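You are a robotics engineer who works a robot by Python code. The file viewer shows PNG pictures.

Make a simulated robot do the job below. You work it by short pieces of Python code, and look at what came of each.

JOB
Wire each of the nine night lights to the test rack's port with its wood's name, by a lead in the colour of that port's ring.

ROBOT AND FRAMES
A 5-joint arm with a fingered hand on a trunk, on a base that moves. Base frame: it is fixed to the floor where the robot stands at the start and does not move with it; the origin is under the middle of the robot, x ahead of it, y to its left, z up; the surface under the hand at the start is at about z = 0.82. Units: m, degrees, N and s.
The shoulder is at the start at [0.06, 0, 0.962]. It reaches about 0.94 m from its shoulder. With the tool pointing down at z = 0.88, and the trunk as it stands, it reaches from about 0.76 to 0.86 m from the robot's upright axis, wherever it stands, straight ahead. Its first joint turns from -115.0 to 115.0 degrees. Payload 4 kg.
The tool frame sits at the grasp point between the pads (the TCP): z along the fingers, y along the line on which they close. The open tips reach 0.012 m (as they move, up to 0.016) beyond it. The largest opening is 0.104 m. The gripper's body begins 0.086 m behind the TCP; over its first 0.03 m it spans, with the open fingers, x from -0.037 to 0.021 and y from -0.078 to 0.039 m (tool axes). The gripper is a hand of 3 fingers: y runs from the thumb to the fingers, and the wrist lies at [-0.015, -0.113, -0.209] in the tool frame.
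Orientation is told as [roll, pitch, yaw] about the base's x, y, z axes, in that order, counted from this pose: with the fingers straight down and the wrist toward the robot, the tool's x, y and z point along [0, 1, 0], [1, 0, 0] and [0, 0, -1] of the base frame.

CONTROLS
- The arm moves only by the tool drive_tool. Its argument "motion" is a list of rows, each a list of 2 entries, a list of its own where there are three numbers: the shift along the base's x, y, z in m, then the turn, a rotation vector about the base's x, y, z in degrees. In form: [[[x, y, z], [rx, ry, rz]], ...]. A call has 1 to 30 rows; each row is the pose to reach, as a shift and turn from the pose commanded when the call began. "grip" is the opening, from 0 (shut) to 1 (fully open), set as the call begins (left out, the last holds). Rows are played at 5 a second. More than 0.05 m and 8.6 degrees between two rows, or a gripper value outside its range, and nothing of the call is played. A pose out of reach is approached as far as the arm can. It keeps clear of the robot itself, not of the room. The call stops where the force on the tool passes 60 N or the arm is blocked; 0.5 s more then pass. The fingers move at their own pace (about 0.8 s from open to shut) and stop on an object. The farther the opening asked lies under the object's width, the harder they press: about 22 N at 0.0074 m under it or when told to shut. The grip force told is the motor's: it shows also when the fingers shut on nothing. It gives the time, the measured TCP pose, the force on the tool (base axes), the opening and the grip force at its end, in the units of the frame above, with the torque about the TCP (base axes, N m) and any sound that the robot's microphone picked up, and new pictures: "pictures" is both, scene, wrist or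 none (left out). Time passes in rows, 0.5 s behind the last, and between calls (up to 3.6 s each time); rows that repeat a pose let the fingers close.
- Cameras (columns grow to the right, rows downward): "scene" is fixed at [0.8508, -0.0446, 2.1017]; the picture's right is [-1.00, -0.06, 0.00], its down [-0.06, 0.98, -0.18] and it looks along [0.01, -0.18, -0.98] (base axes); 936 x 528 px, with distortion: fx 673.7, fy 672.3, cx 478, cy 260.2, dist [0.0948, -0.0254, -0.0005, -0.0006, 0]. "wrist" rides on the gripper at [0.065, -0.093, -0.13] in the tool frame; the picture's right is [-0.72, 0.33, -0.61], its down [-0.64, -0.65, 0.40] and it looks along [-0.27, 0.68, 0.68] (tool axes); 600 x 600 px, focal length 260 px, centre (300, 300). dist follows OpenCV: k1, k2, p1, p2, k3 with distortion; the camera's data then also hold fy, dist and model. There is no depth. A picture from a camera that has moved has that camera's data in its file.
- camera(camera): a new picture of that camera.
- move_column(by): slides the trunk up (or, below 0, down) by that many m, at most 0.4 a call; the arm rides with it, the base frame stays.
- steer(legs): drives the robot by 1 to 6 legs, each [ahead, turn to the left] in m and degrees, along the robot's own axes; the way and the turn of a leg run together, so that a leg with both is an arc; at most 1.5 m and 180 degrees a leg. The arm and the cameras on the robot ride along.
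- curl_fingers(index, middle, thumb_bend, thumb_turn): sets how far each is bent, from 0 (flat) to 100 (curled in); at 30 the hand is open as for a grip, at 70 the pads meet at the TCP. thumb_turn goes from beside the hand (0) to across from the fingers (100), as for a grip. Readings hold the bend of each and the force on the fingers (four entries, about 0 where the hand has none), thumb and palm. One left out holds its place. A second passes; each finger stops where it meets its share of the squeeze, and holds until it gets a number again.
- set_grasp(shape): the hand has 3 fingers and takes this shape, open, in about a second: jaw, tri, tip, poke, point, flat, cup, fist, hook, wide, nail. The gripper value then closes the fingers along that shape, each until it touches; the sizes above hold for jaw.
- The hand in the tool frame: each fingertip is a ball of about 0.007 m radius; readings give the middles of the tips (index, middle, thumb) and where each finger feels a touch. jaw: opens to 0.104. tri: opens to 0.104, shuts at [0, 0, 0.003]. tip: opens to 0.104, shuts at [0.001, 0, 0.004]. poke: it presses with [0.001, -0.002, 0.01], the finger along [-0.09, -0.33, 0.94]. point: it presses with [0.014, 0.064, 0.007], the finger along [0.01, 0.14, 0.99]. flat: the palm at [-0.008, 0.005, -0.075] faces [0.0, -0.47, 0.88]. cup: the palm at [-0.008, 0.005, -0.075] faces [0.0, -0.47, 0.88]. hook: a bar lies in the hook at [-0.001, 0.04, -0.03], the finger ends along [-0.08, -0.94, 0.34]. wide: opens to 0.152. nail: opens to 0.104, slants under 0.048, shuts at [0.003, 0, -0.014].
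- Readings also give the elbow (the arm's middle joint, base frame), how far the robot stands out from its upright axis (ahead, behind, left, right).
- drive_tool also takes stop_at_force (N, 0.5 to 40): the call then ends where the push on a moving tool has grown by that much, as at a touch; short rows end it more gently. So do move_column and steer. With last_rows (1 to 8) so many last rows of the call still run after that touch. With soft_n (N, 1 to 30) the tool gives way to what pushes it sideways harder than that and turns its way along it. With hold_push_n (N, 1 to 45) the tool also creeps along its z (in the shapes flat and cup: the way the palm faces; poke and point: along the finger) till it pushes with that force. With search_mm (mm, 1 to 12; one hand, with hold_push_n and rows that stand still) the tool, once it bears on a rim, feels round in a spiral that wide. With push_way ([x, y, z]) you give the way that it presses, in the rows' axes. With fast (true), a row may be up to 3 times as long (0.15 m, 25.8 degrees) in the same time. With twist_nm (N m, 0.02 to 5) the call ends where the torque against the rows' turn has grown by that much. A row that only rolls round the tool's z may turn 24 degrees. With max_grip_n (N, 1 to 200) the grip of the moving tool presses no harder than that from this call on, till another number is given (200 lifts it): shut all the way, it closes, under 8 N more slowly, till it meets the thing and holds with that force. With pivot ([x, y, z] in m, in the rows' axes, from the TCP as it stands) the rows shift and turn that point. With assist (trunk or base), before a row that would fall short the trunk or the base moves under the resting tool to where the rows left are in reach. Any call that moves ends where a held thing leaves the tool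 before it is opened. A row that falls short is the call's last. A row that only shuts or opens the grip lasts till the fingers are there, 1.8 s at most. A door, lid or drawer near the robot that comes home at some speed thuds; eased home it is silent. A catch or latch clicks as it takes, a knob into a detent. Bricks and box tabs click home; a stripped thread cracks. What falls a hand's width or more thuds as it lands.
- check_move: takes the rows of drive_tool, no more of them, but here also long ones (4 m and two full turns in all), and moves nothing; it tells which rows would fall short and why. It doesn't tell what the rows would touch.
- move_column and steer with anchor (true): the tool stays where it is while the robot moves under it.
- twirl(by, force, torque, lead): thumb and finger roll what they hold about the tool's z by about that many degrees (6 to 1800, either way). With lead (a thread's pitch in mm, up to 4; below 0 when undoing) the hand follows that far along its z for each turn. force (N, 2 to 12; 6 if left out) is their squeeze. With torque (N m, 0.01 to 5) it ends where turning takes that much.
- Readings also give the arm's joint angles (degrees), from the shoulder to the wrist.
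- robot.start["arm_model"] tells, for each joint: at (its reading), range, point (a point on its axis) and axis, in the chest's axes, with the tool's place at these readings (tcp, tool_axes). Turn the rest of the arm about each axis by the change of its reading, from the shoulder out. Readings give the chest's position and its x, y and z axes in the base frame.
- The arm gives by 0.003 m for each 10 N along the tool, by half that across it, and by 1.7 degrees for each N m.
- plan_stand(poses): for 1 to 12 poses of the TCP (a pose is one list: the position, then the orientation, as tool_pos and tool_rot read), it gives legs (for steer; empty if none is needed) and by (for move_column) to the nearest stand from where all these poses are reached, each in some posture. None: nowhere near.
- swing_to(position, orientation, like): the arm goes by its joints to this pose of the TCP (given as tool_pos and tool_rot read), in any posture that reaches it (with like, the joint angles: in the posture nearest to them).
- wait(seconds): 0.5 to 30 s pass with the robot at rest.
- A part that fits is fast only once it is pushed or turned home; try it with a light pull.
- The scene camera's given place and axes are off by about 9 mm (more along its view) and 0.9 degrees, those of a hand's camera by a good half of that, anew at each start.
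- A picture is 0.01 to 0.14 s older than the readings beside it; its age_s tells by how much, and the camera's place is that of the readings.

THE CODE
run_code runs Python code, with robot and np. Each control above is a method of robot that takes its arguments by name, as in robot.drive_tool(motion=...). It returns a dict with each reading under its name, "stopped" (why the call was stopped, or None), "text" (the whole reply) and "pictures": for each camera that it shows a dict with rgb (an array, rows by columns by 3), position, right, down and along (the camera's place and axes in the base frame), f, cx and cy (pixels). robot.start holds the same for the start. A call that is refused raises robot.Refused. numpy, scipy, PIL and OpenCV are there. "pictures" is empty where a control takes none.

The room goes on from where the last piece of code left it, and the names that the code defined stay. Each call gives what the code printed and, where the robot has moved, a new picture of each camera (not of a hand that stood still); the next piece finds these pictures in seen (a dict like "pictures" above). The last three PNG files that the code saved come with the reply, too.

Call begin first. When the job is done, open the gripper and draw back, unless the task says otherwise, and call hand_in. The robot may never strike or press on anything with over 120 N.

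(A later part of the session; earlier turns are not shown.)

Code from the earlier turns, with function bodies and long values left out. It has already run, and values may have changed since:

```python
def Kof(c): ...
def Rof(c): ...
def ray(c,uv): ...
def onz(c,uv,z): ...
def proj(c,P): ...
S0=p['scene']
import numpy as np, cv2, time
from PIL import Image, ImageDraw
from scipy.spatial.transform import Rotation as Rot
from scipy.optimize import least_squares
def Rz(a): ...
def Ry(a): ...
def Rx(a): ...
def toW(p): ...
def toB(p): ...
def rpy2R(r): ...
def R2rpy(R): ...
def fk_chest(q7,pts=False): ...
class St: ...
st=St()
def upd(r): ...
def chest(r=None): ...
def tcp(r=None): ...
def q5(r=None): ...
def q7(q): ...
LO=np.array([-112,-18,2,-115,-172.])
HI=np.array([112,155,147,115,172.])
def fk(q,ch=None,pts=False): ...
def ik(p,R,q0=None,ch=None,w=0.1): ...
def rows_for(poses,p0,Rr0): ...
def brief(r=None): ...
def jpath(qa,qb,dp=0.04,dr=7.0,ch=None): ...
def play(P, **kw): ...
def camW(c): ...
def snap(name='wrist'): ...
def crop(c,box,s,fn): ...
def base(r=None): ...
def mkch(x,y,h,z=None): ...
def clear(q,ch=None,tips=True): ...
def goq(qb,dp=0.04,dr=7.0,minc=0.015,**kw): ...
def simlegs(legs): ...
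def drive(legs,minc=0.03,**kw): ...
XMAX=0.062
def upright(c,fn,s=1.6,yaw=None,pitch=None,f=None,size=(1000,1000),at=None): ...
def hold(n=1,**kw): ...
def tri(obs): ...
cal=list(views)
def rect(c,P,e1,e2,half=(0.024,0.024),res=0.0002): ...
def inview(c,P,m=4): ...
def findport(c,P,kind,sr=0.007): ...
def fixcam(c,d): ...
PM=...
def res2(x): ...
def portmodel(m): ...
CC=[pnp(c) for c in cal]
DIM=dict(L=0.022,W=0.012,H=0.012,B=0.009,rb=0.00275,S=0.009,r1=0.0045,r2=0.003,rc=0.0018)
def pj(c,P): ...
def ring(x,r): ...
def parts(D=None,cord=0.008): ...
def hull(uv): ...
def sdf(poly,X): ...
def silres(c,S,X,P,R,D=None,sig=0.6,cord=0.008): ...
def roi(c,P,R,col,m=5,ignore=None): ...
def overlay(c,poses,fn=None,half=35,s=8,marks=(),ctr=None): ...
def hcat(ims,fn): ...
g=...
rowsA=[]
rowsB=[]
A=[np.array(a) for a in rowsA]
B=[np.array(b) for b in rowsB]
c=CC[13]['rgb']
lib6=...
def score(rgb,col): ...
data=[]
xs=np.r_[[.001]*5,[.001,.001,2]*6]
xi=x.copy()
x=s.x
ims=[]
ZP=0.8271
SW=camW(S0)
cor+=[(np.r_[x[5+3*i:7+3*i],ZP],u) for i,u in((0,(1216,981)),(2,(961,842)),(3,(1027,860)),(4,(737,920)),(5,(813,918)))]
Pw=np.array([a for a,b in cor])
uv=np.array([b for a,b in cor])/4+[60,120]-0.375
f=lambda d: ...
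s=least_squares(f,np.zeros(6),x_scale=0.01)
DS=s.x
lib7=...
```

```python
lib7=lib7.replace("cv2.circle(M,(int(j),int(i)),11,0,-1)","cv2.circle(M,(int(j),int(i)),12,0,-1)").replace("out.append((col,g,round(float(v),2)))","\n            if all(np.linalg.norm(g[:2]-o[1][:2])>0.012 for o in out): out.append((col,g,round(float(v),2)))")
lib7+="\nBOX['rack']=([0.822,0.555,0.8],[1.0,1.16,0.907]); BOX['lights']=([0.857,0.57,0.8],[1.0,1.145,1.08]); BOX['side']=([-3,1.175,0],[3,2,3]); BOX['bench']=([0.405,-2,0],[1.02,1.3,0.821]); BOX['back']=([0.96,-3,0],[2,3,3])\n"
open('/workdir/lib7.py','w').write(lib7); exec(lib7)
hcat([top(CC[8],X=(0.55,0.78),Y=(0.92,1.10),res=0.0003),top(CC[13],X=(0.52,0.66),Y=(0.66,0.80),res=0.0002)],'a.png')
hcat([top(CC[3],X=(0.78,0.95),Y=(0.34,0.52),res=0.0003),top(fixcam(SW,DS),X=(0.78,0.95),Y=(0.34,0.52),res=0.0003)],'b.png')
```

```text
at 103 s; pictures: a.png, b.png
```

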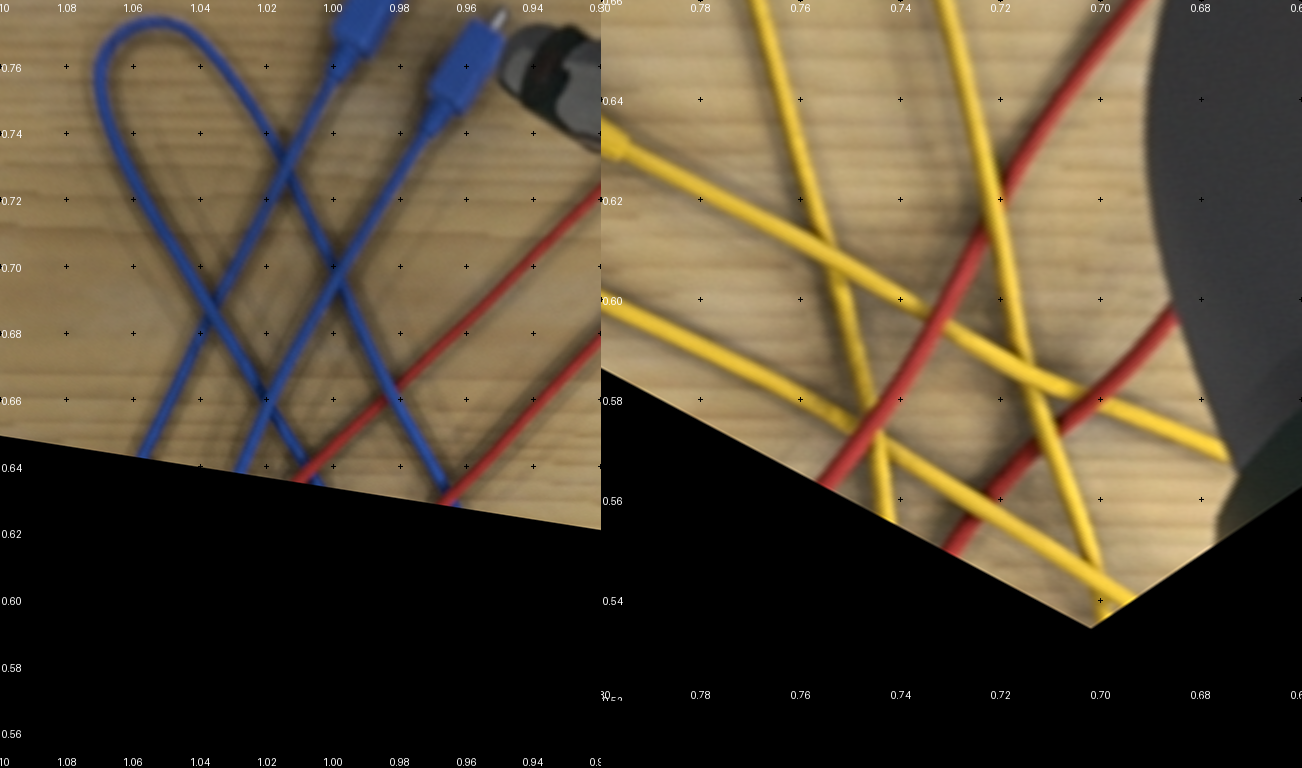

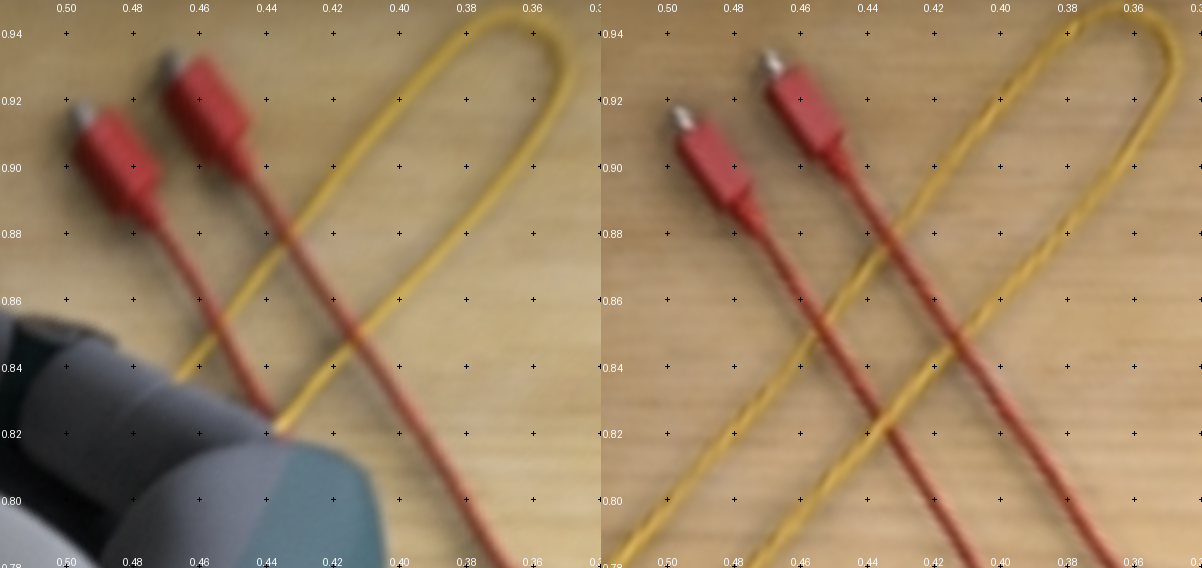

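```python
lib8=r'''
G0=np.array([0.0004,0,0.0033]); AX=np.array([0,0.602,0.7985]); WR=np.array([-0.015,-0.113,-0.209])
EZ=np.array([0,0,1.]); EY=np.array([0,1.,0]); EX=np.array([1.,0,0])
def unit(v): v=np.array(v,float); return v/np.linalg.norm(v)
def gR(h,s,phi):
    d=Rz(h)@EX; c,n=np.cos(np.radians(phi)),np.sin(np.radians(phi))
    z=-c*EZ+n*d; x=s*(c*d+n*EZ); return np.array([x,np.cross(z,x),z]).T
def dtool(s,phi): return np.array([s*np.cos(np.radians(phi)),0,np.sin(np.radians(phi))])
def stand_for(G,R,bx=0.04,bh=0):
    w=G+R@(WR-G0); a=R@AX; az=np.degrees(np.arctan2(a[1],a[0]))
    sx=bx+0.06*np.cos(np.radians(bh)); dist=(w[0]-sx)/np.cos(np.radians(az))
    return w[1]-dist*np.sin(np.radians(az))-0.06*np.sin(np.radians(bh)),az,dist
def ik5(P,pt,v,V,q0=None,ch=None):
    q0=q5() if q0 is None else np.array(q0,float); ch=ch or chest()
    def f(q):
        a,b=fk(q,ch); return np.r_[a+b@pt-P,0.1*(b@v-V),1e-7*(q-q0)]
    s=least_squares(f,np.clip(q0,LO+.01,HI-.01),bounds=(LO+[0,0,13,0,0],HI),xtol=1e-10,ftol=1e-12,gtol=1e-12) if q0[2]>15.1 else least_squares(f,np.r_[q0[:2],16,q0[3:]],bounds=(LO+[0,0,13,0,0],HI))
    return s.x,float(np.linalg.norm(f(s.x)[:6]))
def seedq(P,s,ch=None):
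    cp,cR=ch or chest(); v=(np.array(P)-cp)@cR
    return np.array([-np.degrees(np.arctan2(v[1],v[0]-0.06)),45,70,20,s*100.])
def phiof(R,d): t=R.T@d; return np.degrees(np.arctan2(t[2],abs(t[0])))
def insq(P,s,phi,ch=None,back=0.015,q0=None):
    return ik5(np.array(P)-back*NRM,G0,dtool(s,phi),NRM,seedq(P,s,ch) if q0 is None else q0,ch)
def gobase(y,x=0.04,h=0,tol=0.004):
    bx,by,bh=base()
    if np.hypot(x-bx,y-by)>tol:
        a=np.degrees(np.arctan2(y-by,x-bx)); dist=np.hypot(x-bx,y-by)
        if abs(y-by)>abs(x-bx)*0.3:
            if a>0: a-=180; dist=-dist
        elif abs(a)>90: a=(a+360)%360-180; dist=-dist
        drive([[0,a-bh]])
        bx,by,bh=base()
        if abs(a-bh)>1.0 and abs(dist)>0.15: drive([[0,a-bh]])
        drive([[dist,0]])
    bx,by,bh=base()
    if abs(h-bh)>1: drive([[0,h-bh]])
    bx,by,bh=base()
    if abs(x-bx)>0.006 and abs(bh)<45: drive([[(x-bx)/np.cos(np.radians(bh)),0]])
    print('base',np.round(base(),3))
def drive(legs,minc=0.03,**kw):
    o=simlegs(legs); q=q5()
    c=min(clear(q,mkch(*s)) for s in o)
    mx=max(s[0] for s in o); my=max(s[1] for s in o); b=base()
    if c[0]<minc or mx>max(XMAX,b[0]+.001) or my>max(0.825,b[1]+.001): raise Exception('drive clearance %s %s %s'%(c,mx,my))
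    r=upd(robot.steer(legs=[[float(a),float(t)] for a,t in legs],**kw))
    if r['stopped']: print('STOPPED',r['stopped']); raise Exception('steer stopped')
    return r
XMAX=0.056
def hold(n=1,**kw): return upd(robot.drive_tool(motion=[[[0,0,0],[0,0,0]]]*n,**kw))
def line(P,pt,v,V,step=0.012,dr=5.0,minc=0.0,tips=False,dry=False,**kw):
    # straight move of the tool point pt to P, with the tool vector v turning to V; P is in the frame of the readings
    q=q5(); ch=chest(); pm,Rm=tcp(); pf,Rf=fk(q,ch)
    Pa=pm+Rm@pt; Va=Rm@v; off=(pf+Rf@pt)-Pa
    V=unit(V); ang=np.degrees(np.arccos(np.clip(Va@V,-1,1)))
    n=max(1,int(np.ceil(np.linalg.norm(P-Pa)/step)),int(np.ceil(ang/dr)))
    while True:
        q=q5(); Ps=[(pf,Rf)]; cm=(9,)
        for k in range(1,n+1):
            t=k/n; Vk=unit(Va*(1-t)+V*t); q,e=ik5(Pa+(P-Pa)*t+off,pt,v,unit(Vk+Rf@v-Va),q,ch)
            if e>0.0005: raise Exception('line: no reach at %.2f, e %.4f'%(t,e))
            Ps.append(fk(q,ch)); cm=min(cm,clear(q,ch,tips))
        m=max(np.degrees(Rot.from_matrix(Ps[k+1][1]@Ps[k][1].T).magnitude()) for k in range(n))
        if m<7.5: break
        n=int(np.ceil(n*m/7))
        if n>150: raise Exception('line: jump')
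    if cm[0]<minc: raise Exception('line clearance %s'%(cm,))
    if dry: return q,cm
    return play(Ps,**kw)
def shift(dv,pt=None,v=None,**kw):
    p,R=tcp(); pt=G0 if pt is None else pt; v=EY if v is None else v
    return line(p+R@pt+np.array(dv,float),pt,v,R@v,**kw)
'''
_T=[]
for c in cal:
    p_,R_=tcp(c['r']); cc=fixcam(c,DC); _T.append(np.r_[(cc['position']-p_)@R_,(Rof(cc)@R_).ravel()])
_T=np.mean(_T,0); U_,_,V_=np.linalg.svd(_T[3:].reshape(3,3)); _R=U_@V_
lib8+="CT=dict(position=np.array(%s),right=np.array(%s),down=np.array(%s),along=np.array(%s),f=%f,cx=300.,cy=300.)\n"%(list(map(float,_T[:3])),*[list(map(float,r)) for r in _R],cc['f'])
open('/workdir/lib8.py','w').write(lib8); exec(lib8); print(CT)
for nm,(px,py,h),s,port in(('red3a',(0.7569,0.8859,-44.5),-1,'P1'),('red3b',(0.7336,0.8648,-45),-1,'P1'),('blue2a',(0.7765,0.9897,-28),-1,'P0'),('blue2b',(0.7592,0.9608,-32),-1,'P0'),('red2',(0.6935,0.6705,-33),-1,'P5'),('yel3',(0.6394,0.8152,64),1,'P3'),('blue1',(0.6646,0.5212,59),1,'P6')):
    for phi in(30,36,42):
        y,az,dist=stand_for(np.array([px,py,0.829]),gR(h,s,phi)); ch=mkch(0.04,y,0,1.02)
        q,e=insq(PM[port],s,phi,ch); R=fk(q,ch)[1]
        print(nm,phi,'baseY %.3f az %.0f dist %.2f'%(y,az,dist),'| ins',q.round(0),'e %.4f roll %.0f'%(e,np.degrees(np.arcsin(-R[2,1]))),clear(q,ch,False))
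```

```text
{'position': array([ 0.0686, -0.0956, -0.1295]), 'right': array([-0.7264,  0.3267, -0.6047]), 'down': array([-0.6352, -0.6551,  0.4091]), 'along': array([-0.2625,  0.6813,  0.6834]), 'f': 260.546016, 'cx': 300.0, 'cy': 300.0}
red3a 30 baseY 0.762 az 12 dist 0.52 | ins [-24.  68.  34.  52. -82.] e 0.0000 roll 29 (0.0076, 'rack', 9)
red3a 36 baseY 0.818 az 8 dist 0.50 | ins [-21.  57.  57.  36. -89.] e 0.0000 roll 31 (0.0125, 'rack', 9)
red3a 42 baseY 0.864 az 4 dist 0.49 | ins [-18.  51.  69.  25. -97.] e 0.0000 roll 33 (0.0171, 'rack', 9)
red3b 30 baseY 0.752 az 11 dist 0.50 | ins [-25.  70.  30.  54. -81.] e 0.0000 roll 29 (0.0076, 'rack', 9)
red3b 36 baseY 0.806 az 7 dist 0.48 | ins [-22.  58.  55.  37. -88.] e 0.0000 roll 30 (0.0125, 'rack', 9)
red3b 42 baseY 0.850 az 3 dist 0.46 | ins [-19.  52.  68.  26. -95.] e 0.0000 roll 33 (0.0171, 'rack', 9)
blue2a 30 baseY 0.640 az 28 dist 0.62 | ins [-35.  81.  15.  38. -64.] e 0.0232 roll 9 (-0.0017, 'side', 9)
blue2a 36 baseY 0.709 az 24 dist 0.57 | ins [-32.  79.  15.  49. -76.] e 0.0046 roll 21 (-0.0088, 'side', 9)
blue2a 42 baseY 0.762 az 20 dist 0.54 | ins [-29.  63.  46.  32. -83.] e 0.0000 roll 25 (-0.0095, 'side', 9)
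blue2b 30 baseY 0.677 az 24 dist 0.57 | ins [-33.  80.  15.  44. -69.] e 0.0174 roll 15 (-0.0055, 'side', 9)
blue2b 36 baseY 0.740 az 20 dist 0.54 | ins [-30.  77.  18.  52. -78.] e 0.0000 roll 25 (-0.0109, 'side', 9)
blue2b 42 baseY 0.790 az 16 dist 0.51 | ins [-27.  61.  52.  31. -85.] e 0.0000 roll 26 (-0.0101, 'side', 9)
red2 30 baseY 0.429 az 23 dist 0.49 | ins [-29.  78.  15.  56. -76.] e 0.0052 roll 25 (0.0136, 'rack', 9)
red2 36 baseY 0.486 az 19 dist 0.46 | ins [-26.  63.  46.  40. -83.] e 0.0000 roll 27 (0.0158, 'rack', 9)
red2 42 baseY 0.530 az 15 dist 0.44 | ins [-23.  55.  62.  27. -90.] e 0.0000 roll 29 (0.0204, 'rack', 9)
yel3 30 baseY 0.706 az 8 dist 0.39 | ins [-15.  52.  69.  35. 127.] e 0.0000 roll 48 (0.0133, 'bench', 9)
yel3 36 baseY 0.662 az 12 dist 0.39 | ins [-19.  52.  71.  27. 136.] e 0.0000 roll 54 (0.0056, 'bench', 9)
yel3 42 baseY 0.623 az 16 dist 0.38 | ins [-22.  52.  73.  19. 146.] e 0.0000 roll 61 (-0.0027, 'bench', 9)
blue1 30 baseY 0.459 az 3 dist 0.41 | ins [-19.  54.  64.  36. 131.] e 0.0000 roll 50 (0.0112, 'bench', 9)
blue1 36 baseY 0.413 az 7 dist 0.40 | ins [-23.  55.  66.  29. 141.] e 0.0000 roll 57 (0.0031, 'bench', 9)
blue1 42 baseY 0.375 az 11 dist 0.40 | ins [-26.  56.  67.  20. 151.] e 0.0000 roll 64 (-0.0055, 'bench', 9)
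at 103 s; pictures: none, as the robot has not moved
```

```python
lib9=r'''
HS=[([0.068,-0.095,-0.135],0.024),([0.03,-0.10,-0.15],0.02),([-0.008,-0.02,-0.10],0.03),([-0.008,-0.05,-0.10],0.028),([-0.008,0.008,-0.095],0.028),([-0.012,-0.05,-0.13],0.038),([-0.015,-0.075,-0.16],0.046),([-0.015,-0.113,-0.209],0.055),([0,-0.04,-0.055],0.018),
 ([0.004,0.030,-0.035],0.010),([0.002,0.021,-0.013],0.008),([0.008,0.028,-0.08],0.012),([-0.013,0.02,-0.03],0.01),([-0.016,0.028,-0.08],0.012),([0,-0.022,-0.017],0.009)]
HSP=np.array([h[0] for h in HS]); HSR=np.array([h[1] for h in HS])
def park(**kw):
    q=q5(); return goq([0,10,105,25,q[4]],**kw)
def wcam():
    return pnp(snap())
def toolfromcam(c):
    # the tool pose that the (corrected) camera pose implies
    R=Rof(c).T@Rof(CT); return c['position']-R@CT['position'],R
def hover(g,s,phi,dz=0.03,ahead=-0.002,**kw):
    d=Rz(g[2])@EX; G=np.r_[g[:2],ZG+dz]+ahead*d; R=gR(g[2],s,phi)
    q,e=ik5(G,G0,EY,R[:,1],ik(G-R@G0,R,seedq(G,s))[0]); Rq=fk(q)[1]
    print('hover q',q.round(1),'e',round(e,4),'phi',round(phiof(Rq,d),1),clear(q))
    if e>0.0005: raise Exception('no reach')
    qh,_=ik5(G+[0,0,0.05],G0,EY,R[:,1],q)
    goq(qh,**kw); return line(G,G0,EY,R[:,1],step=0.025)
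ZG=0.8288
'''
open('/workdir/lib9.py','w').write(lib9); exec(lib9)
goq([0,10,105,25,0]); upd(robot.move_column(by=0.04))
gobase(0.812,0.04,0); brief()
hold(grip=0.195)
g=np.array([0.7569,0.8859,-44.5]); hover(g,-1,36); brief(); print(st.r['fingertips'])
c=wcam(); print(c['ob'],c.get('e')); p_,R_=toolfromcam(c); print(p_-tcp()[0])
overlay(c,[(np.r_[g[:2],ZP],Rz(g[2]))],'a.png',half=60,s=7,marks=[p_+R_@np.array(t) for t in st.r['fingertips']],ctr=p_)
```

```text
base [ 0.04   0.814 -1.488]
t 116.1 stop None | p [0.6583 0.8132 1.0296] q [ -0.2  10.2 104.4  25.7   0.1] F [0.4 0.2 0.5] w 0.0203 g 0.1 | chest [0.0403 0.8137 1.02  ] -1.49 
hover q [ -9.6  36.2 100.1  -5.5 -49.5] e 0.0 phi 35.2 (0.0299, 'bench', 31)
t 119.6 stop None | p [0.7547 0.8886 0.8623] q [ -9.7  36.3  99.9  -5.5 -49.5] F [0.1 0.2 1. ] w 0.0203 g 0.1 | chest [0.0401 0.8138 1.02  ] -1.55 
[[-0.0004, 0.0176, 0.0038], [-0.0093, -0.0032, -0.0473], [0.0002, -0.0182, 0.0029]]
['P0', 'L0', 'P1', 'L1', 'P2', 'P5', 'L5', 'P6', 'L6'] [ 0.0009 -0.0002 -0.0014  0.0005 -0.0004  0.0009]
[ 0.0008 -0.0004 -0.0007]
at 120 s; pictures: scene, wrist, a.png
```

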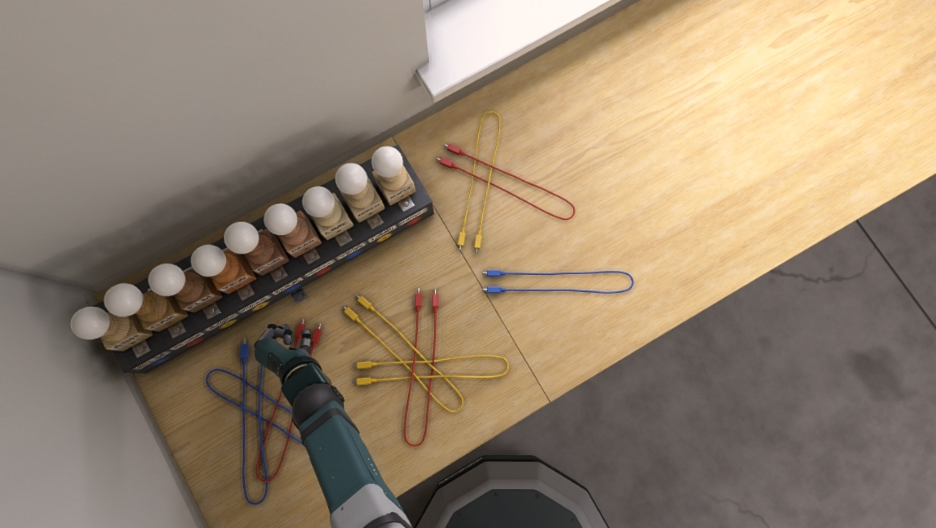

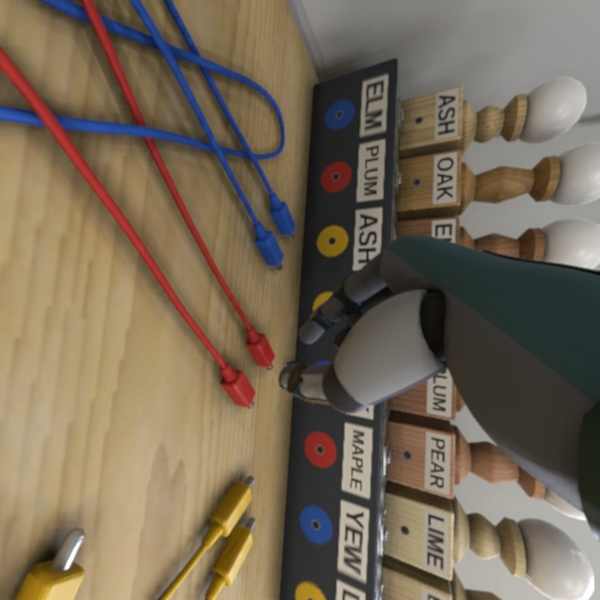

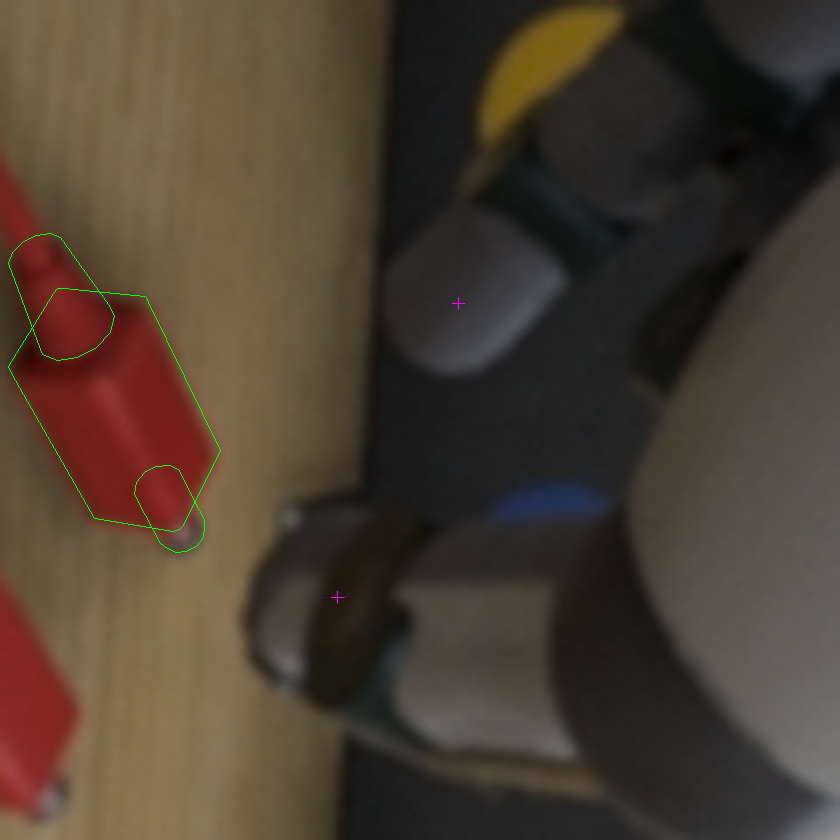

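```python
d=Rz(g[2])@EX; Y_=gR(g[2],-1,36)[:,1]
G=np.r_[g[:2],ZG+0.004]-0.002*d
line(G,G0,EY,Y_,step=0.008,stop_at_force=4); brief()
for k in range(8):
    r=hold(3); p_,R_=tcp(); T=p_+np.array(r['fingertips'])@R_.T
    print((p_+R_@G0).round(4),T[[0,2],2].round(4),toW(r['ft_force']).round(1),r['finger forces'],[k for k in r if 'touch' in k or 'mean' in k])
    if max(r['finger forces'])>0.6: break
    upd(robot.drive_tool(motion=[[[0,0,-0.001],[0,0,0]]]))
print(st.r['text'])
```

```text
t 121.0 stop None | p [0.7551 0.8874 0.835 ] q [ -9.6  39.3  99.9  -8.4 -49.6] F [-0.1  0.6  0.7] w 0.0202 g 0.0 | chest [0.0403 0.8139 1.02  ] -1.55 
[0.7562 0.8863 0.8325] [0.8326 0.8329] [ 0.1 -0.3  0.4] [0.0, 0.0, 0.0, 0.0, 0.0, 0.0] ['mean force']
[0.7563 0.8861 0.8323] [0.8324 0.8327] [ 0.3  0.1 -0.4] [0.0, 0.0, 0.0, 0.0, 0.0, 0.1] ['mean force']
[0.7568 0.8866 0.8308] [0.8309 0.8312] [-0.4 -0.8 -0.5] [0.1, 0.0, 0.1, 0.0, 0.1, 0.0] ['mean force']
[0.7577 0.8858 0.8289] [0.8281 0.8293] [0.2 0.6 1.5] [0.0, 0.1, 0.0, 0.0, 1.0, 0.0] ['mean force', 'touch']
t: 125.6
tool_pos: [1.1583, -0.1313, 0.8318]
tool_rot: [-35.2, -0.1, -10.5]
ft_force: [0.6, 0.2, 1.5]
mean force: [0.2, 0.03, 1.08]
ft_torque: [0.02, 0.07, 0.02]
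width: 0.022
grip_force: 0.0
shape: tip
bend: [63.0, 93.0, 62.0, 100.0]
finger forces: [0.0, 0.1, 0.0, 0.0, 1.0, 0.0]
fingertips: [[0.0003, 0.0164, 0.0044], [-0.0093, -0.0032, -0.0473], [0.0002, -0.0182, 0.0029]]
touch: [-, -, [0.0039, -0.0223, 0.0108]]
joint angles: [-9.6, 39.7, 0.0, 99.9, 0.0, -8.8, -49.5]
elbow: [0.8927, 0.1901, 1.253]
joints allow a turn about the tool's z of: [0.0, 0.0]
trunk travel left (down, up): [-0.533, 0.457]
robot x, y, heading: [0.6977, 0.4221, -57.7]
stands out: [0.745, 0.286, 0.326, 0.326]
chest position: [0.6972, 0.4218, 1.02]
chest axes: [[0.5365, -0.8439, 0.0], [0.8439, 0.5365, -0.0001], [0.0001, 0.0001, 1.0]]
at 126 s; pictures: scene, wrist
```

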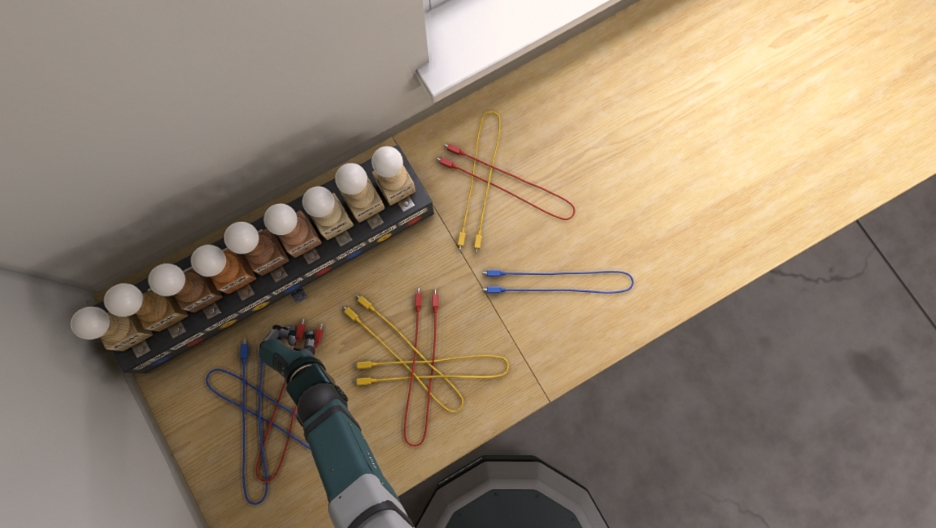

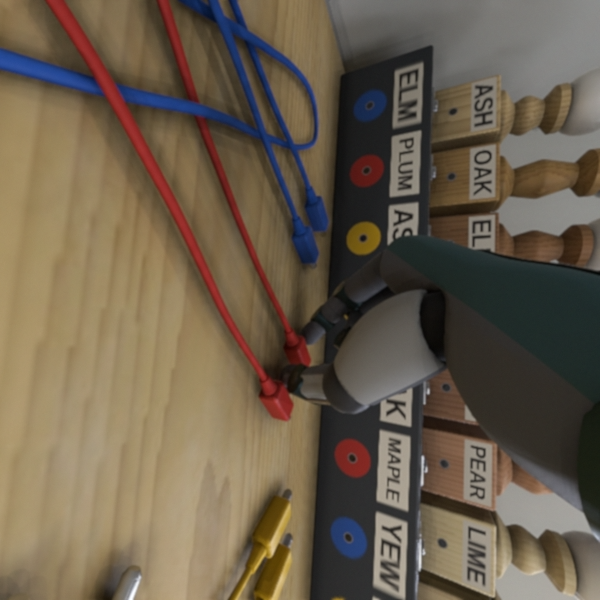

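```python
def fing(r=None):
    r=r or st.r; print('  w',r['width'],'g',r['grip_force'],'ff',r['finger forces'],'tips',r['fingertips'][0],r['fingertips'][2],'touch',r.get('touch'),'F',toW(r.get('mean force',r['ft_force'])).round(1))
hold(3,grip=0,max_grip_n=6); fing()
hold(3,grip=0,max_grip_n=14); fing()
shift([0,0,0.012],step=0.004); fing()
hold(3,grip=0,max_grip_n=200); fing()
shift([0,0,0.018],step=0.006); fing(); brief()
c=wcam(); ct=dict(CT,rgb=c['rgb']); p_,R_=toolfromcam(c)
Rp=gR(0,-1,35.2).T; Pp=G0+Rp@np.array([0.002,0,-0.0025])
overlay(ct,[(Pp,Rp)],'a.png',half=45,s=9,marks=[np.array(t) for t in st.r['fingertips']])
```

```text
w 0.0106 g 3.0 ff [4.4, 0.1, 0.0, 0.1, 3.3, 0.1] tips [0.0009, 0.0114, 0.0035] [0.0001, -0.0123, 0.0033] touch [[0.0012, 0.0086, 0.0068], None, [0.0002, -0.0052, 0.0027]] F [-0.1  0.1  0.8]
  w 0.0083 g 6.5 ff [6.7, 0.1, 0.0, 0.0, 5.5, 0.1] tips [0.0009, 0.0114, 0.0035] [0.0001, -0.0123, 0.0033] touch [[0.0009, 0.0071, 0.0055], None, [0.0001, -0.0065, 0.0034]] F [-0.3 -0.4  1.2]
  w 0.0082 g 5.9 ff [5.7, 0.0, 0.0, 0.0, 5.6, 0.0] tips [0.0009, 0.0114, 0.0035] [0.0001, -0.0123, 0.0033] touch [[0.0012, 0.0055, 0.0046], None, [0.0, -0.0053, 0.0034]] F [-0.3  1.2 -1.2]
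  w 0.0079 g 9.5 ff [8.6, 0.0, 0.0, 0.2, 8.6, 0.0] tips [0.0009, 0.0114, 0.0035] [0.0001, -0.0116, 0.0027] touch [[0.0017, 0.0067, 0.0046], None, [-0.0002, -0.0053, 0.0031]] F [-0.  -0.2  0. ]
  w 0.0079 g 9.6 ff [8.7, 0.1, 0.0, 0.0, 8.7, 0.0] tips [0.0009, 0.0114, 0.0035] [0.0001, -0.0116, 0.0027] touch [[0.0014, 0.0072, 0.0031], None, [0.0001, -0.0055, 0.0027]] F [-0.8 -0.3  0.6]
t 131.0 stop None | p [0.7563 0.8866 0.8617] q [ -9.6  36.4  99.6  -4.9 -49.9] F [-0.8 -0.3  0.6] w 0.0079 g 9.6 | chest [0.0403 0.8138 1.02  ] -1.55
at 131 s; pictures: scene, wrist, a.png
```

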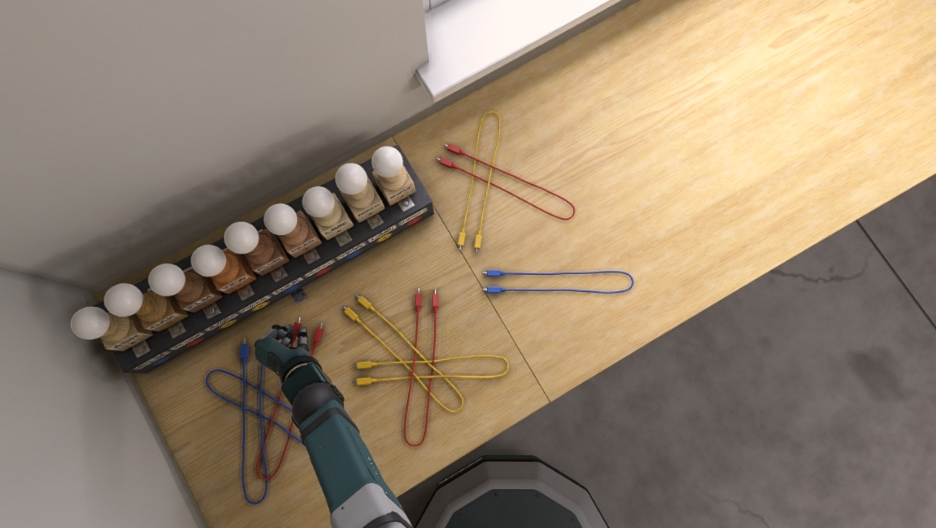

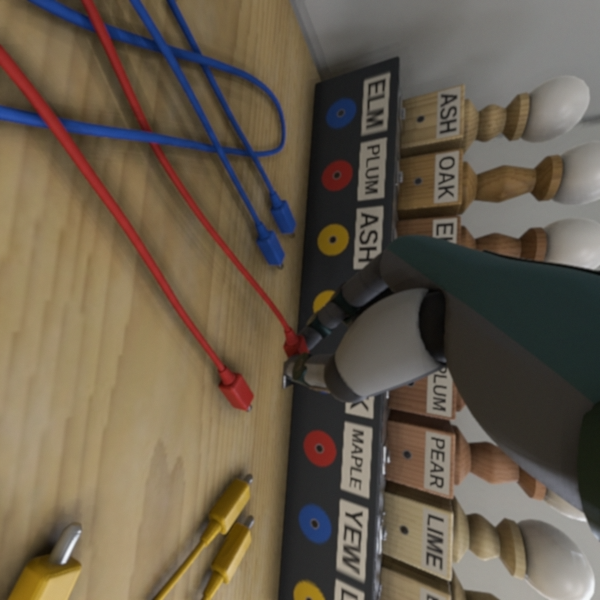

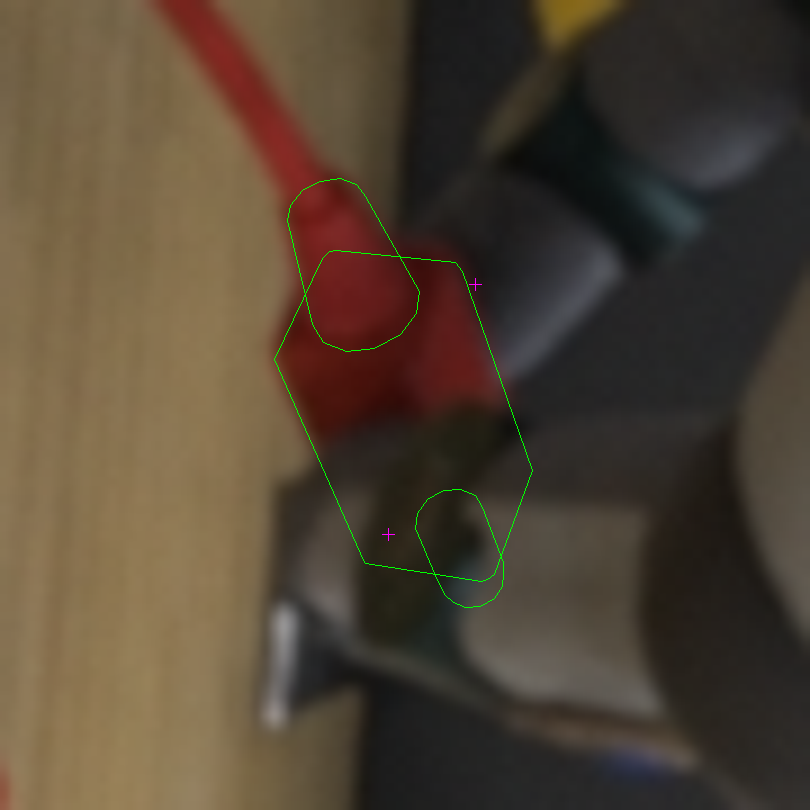

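```python
u,v=pj(ct,Pp)[0]; x0,y0=int(u-45),int(v-45); print(x0,y0)
TP=(np.array([(255,470),(315,425),(460,385),(520,390),(700,390),(810,390),(810,810),(255,810)])/9+[x0,y0]-0.5)
lib10=r'''
TP=np.array(%s)
TM=cv2.fillPoly(np.zeros((600,600),np.uint8),[np.round(TP).astype(np.int32)],1)
def inhand(x,s,phi):
    # x: along, left, up (m), roll, pitch, yaw (deg) of the plug against the nominal grasp
    Rn=gR(0,s,phi).T
    return G0+Rn@np.array(x[:3]), Rn@Rz(x[5])@Ry(x[4])@Rx(x[3])
def fithand(rgb,col,s,phi,x0=None,prior=None,ign=None,sd=(.002,.0006,.0012,5,8,4),k=0.35):
    ct=dict(CT,rgb=rgb); xp=np.array([0.002,0,-0.0025,0,0,0]) if prior is None else np.array(prior,float); x=xp.copy() if x0 is None else np.array(x0,float)
    sc=np.array([.001,.001,.001,3,3,3]); ig=TM if ign is None else (TM|ign)
    for sg,m in((1.2,5),(0.8,3),(0.6,2.5)):
        X,S=roi(ct,*inhand(x,s,phi),col,m=m,ignore=ig)
        f=lambda y: np.r_[silres(ct,S,X,*inhand(y*sc,s,phi),sig=sg,cord=0.005),(y*sc-xp)/np.array(sd)*k]
        r=least_squares(f,x/sc,loss='soft_l1',f_scale=0.3,diff_step=None,max_nfev=25); x=r.x*sc
    return x,float(r.fun[:-6].std())
def tipof(x,s,phi):
    P,R=inhand(x,s,phi); return P+R[:,0]*(DIM['L']/2+DIM['B']),R[:,0]
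def showx(x): return 'a,l,u '+str((np.array(x[:3])*1000).round(1))+' r,p,y '+str(np.round(x[3:],1))
''' % TP.round(1).tolist()
open('/workdir/lib10.py','w').write(lib10); exec(lib10)
xh,e=fithand(c['rgb'],'r',-1,35.2); print(showx(xh),e)
P1_,R1_=inhand(xh,-1,35.2); sc_=scene()
hcat([overlay(ct,[(P1_,R1_)],half=30,s=12),overlay(sc_,[(p_+R_@P1_,R_@R1_)],half=24,s=15)],'a.png')
```

```text
253 308
a,l,u [ 1.3  0.9 -3. ] r,p,y [-6.2  1.2  3.9] 0.0913341032207971
at 131 s; pictures: a.png
```

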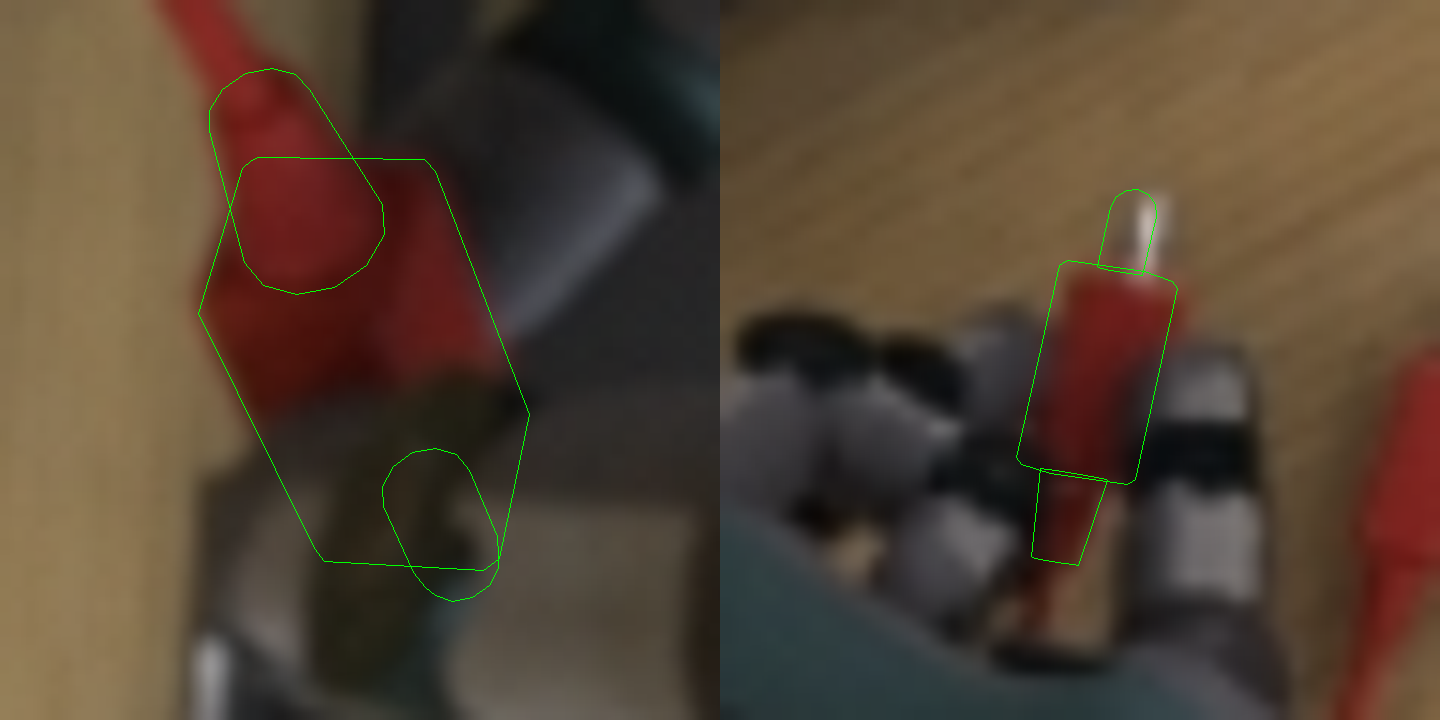

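```python
class H: pass
H.s=-1;H.phi=35.2;H.col='r';H.x=np.array([0.001,0.0003,-0.0028,-4,1,1.5])
tp,dv=tipof(H.x,H.s,H.phi)
T=PM['P1']-0.025*NRM
print(line(T+[0,0,0.008],tp,dv,NRM,dry=True))
line(T+[0,0,0.008],tp,dv,NRM,step=0.01); fing()
line(T,tp,dv,NRM); brief()
c=wcam(); p_,R_=toolfromcam(c); print(c['ob'],p_-tcp()[0])
xh,e=fithand(c['rgb'],'r',-1,35.2); print(showx(xh),e)
P1_,R1_=inhand(xh,-1,35.2); sc_=scene(); ct=dict(CT,rgb=c['rgb'])
hcat([overlay(c,[(p_+R_@P1_,R_@R1_)],half=30,s=12,marks=[PM['P1']]),overlay(sc_,[(p_+R_@P1_,R_@R1_)],half=24,s=15,marks=[PM['P1']])],'a.png')
```

```text
(array([-23.7641,  49.3327,  69.5155,  29.2427, -86.1857]), (0.0343, 'bench', 10))
  w 0.0082 g 9.9 ff [9.8, 0.0, 0.0, 0.0, 9.9, 0.1] tips [0.0009, 0.0114, 0.0035] [0.0001, -0.0116, 0.0027] touch [[0.0013, 0.0056, 0.0039], None, [-0.0011, -0.0058, 0.0019]] F [ 0.6  0.1 -0.5]
t 136.1 stop None | p [0.782  1.0516 0.8574] q [-23.6  50.3  69.1  28.8 -86. ] F [-0.9 -0.4  0.7] w 0.0082 g 10.2 | chest [0.0405 0.8139 1.02  ] -1.55 
['L0', 'L1', 'P2', 'L2', 'P3'] [-0.0008  0.0006 -0.0001]
a,l,u [ 1.6  0.3 -3.2] r,p,y [-6.4 -2.2  1.5] 0.09429646517209338
at 136 s; pictures: scene, wrist, a.png
```

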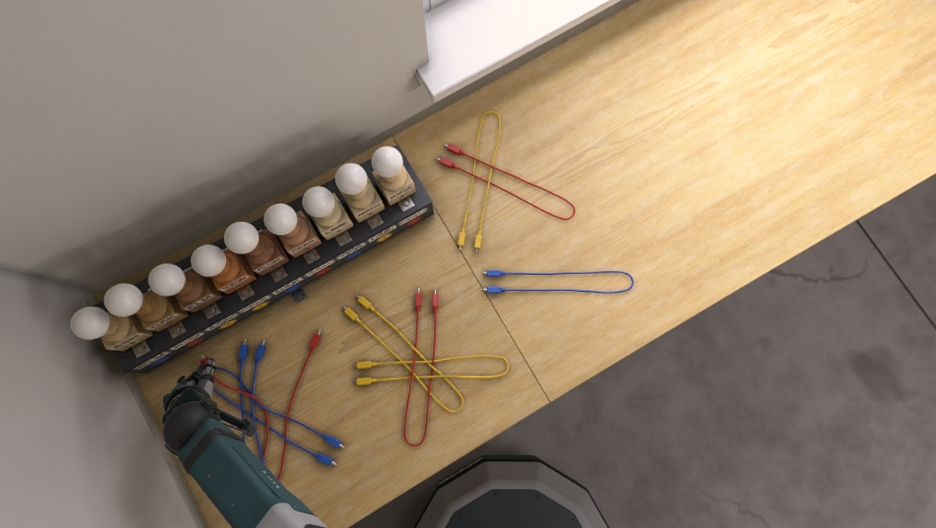

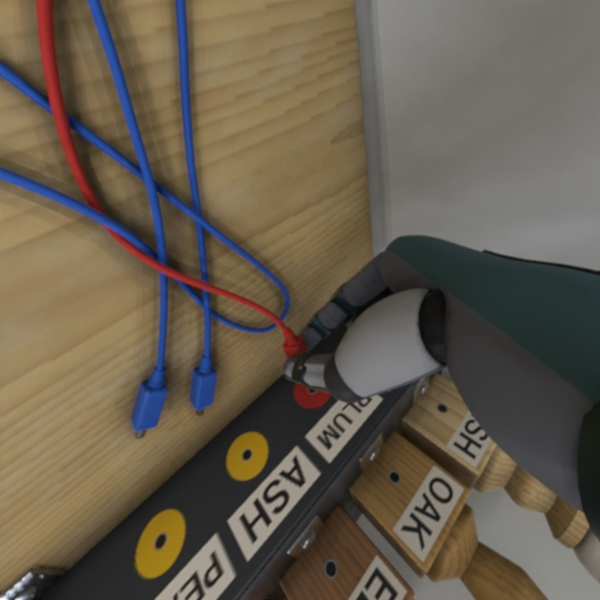

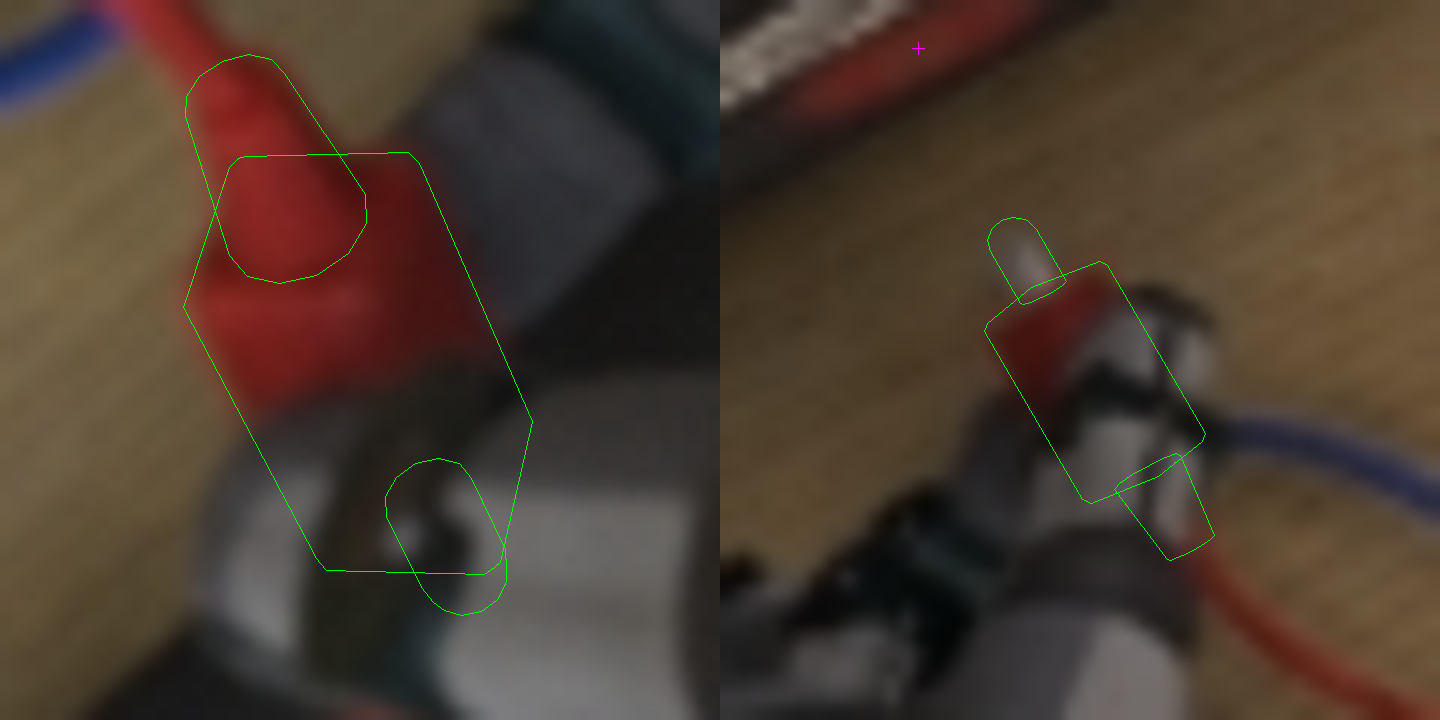

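```python
H.x=xh
def tipnow(c):
    p_,R_=toolfromcam(c); tp,dv=tipof(H.x,H.s,H.phi); return p_+R_@tp,R_@dv
RN=np.array([NRM,np.cross(EZ,NRM),EZ])
def rel(c,port):
    t,d=tipnow(c); d=RN@d; return RN@(t-PM[port])*1000,np.degrees([np.arctan2(d[1],d[0]),np.arcsin(d[2])])
def align(port,gap,c=None,off=(0,0),**kw):
    c=c or wcam(); t,d=tipnow(c); tp,dv=tipof(H.x,H.s,H.phi); p,R=tcp()
    return line(p+R@tp+(PM[port]-gap*NRM+off[0]*RN[1]+off[1]*EZ-t),tp,dv,unit(R@dv+NRM-d),**kw)
align('P1',0.004,c,step=0.007); c=wcam(); print(rel(c,'P1'),c['ob'])
align('P1',0.003,c); c=wcam(); print(rel(c,'P1'),c['ob'])
def stepn(dx,n=2,**kw):
    return upd(robot.drive_tool(motion=[[list(map(float,toB(NRM*dx))),[0,0,0]]]*n,**kw))
for k in range(10):
    r=stepn(0.0015); c=wcam(); F=RN@toW(r.get('mean force',r['ft_force'])); print(rel(c,'P1')[0].round(1),F.round(1),r['width'],r.get('sound'),r['stopped'])
    if F[0]<-5: break
xh,e=fithand(c['rgb'],'r',-1,35.2); print(showx(xh),e); p_,R_=toolfromcam(c)
P1_,R1_=inhand(xh,-1,35.2); sc_=scene()
hcat([overlay(c,[(p_+R_@P1_,R_@R1_)],half=30,s=12,marks=[PM['P1']]),overlay(sc_,[(p_+R_@P1_,R_@R1_)],half=24,s=15,marks=[PM['P1']])],'a.png')
```

```text
(array([-4.3486, -1.166 , -2.4547]), array([-0.0143,  0.1328])) ['L1', 'P2', 'L2', 'P3']
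(array([-2.5535,  0.1914, -0.0632]), array([0.0213, 0.1268])) ['L1', 'P2', 'L2', 'P3']
[-1.   0.   0.2] [ 0.2  0.3 -0.5] 0.0082 None None
[0.6 1.  0.7] [ 1.2 -0.4 -0.5] 0.0082 None None
[2.1 1.3 0.8] [-0.4 -0.1 -0.2] 0.0082 None None
[4.  1.4 0.5] [-2.5  0.1 -1.8] 0.0083 None None
[5.4 1.3 1.2] [-1.9 -1.   0.5] 0.0078 None None
[5.9 0.4 0.9] [-4.  -1.1 -0.7] 0.0073 None None
[6.2 1.3 0.1] [-6.4  1.7 -1.7] 0.0067 None None
a,l,u [ 0.1 -0.3 -3.6] r,p,y [-9.8  2.4 -4.6] 0.16576279537826324
at 144 s; pictures: scene, wrist, a.png
```

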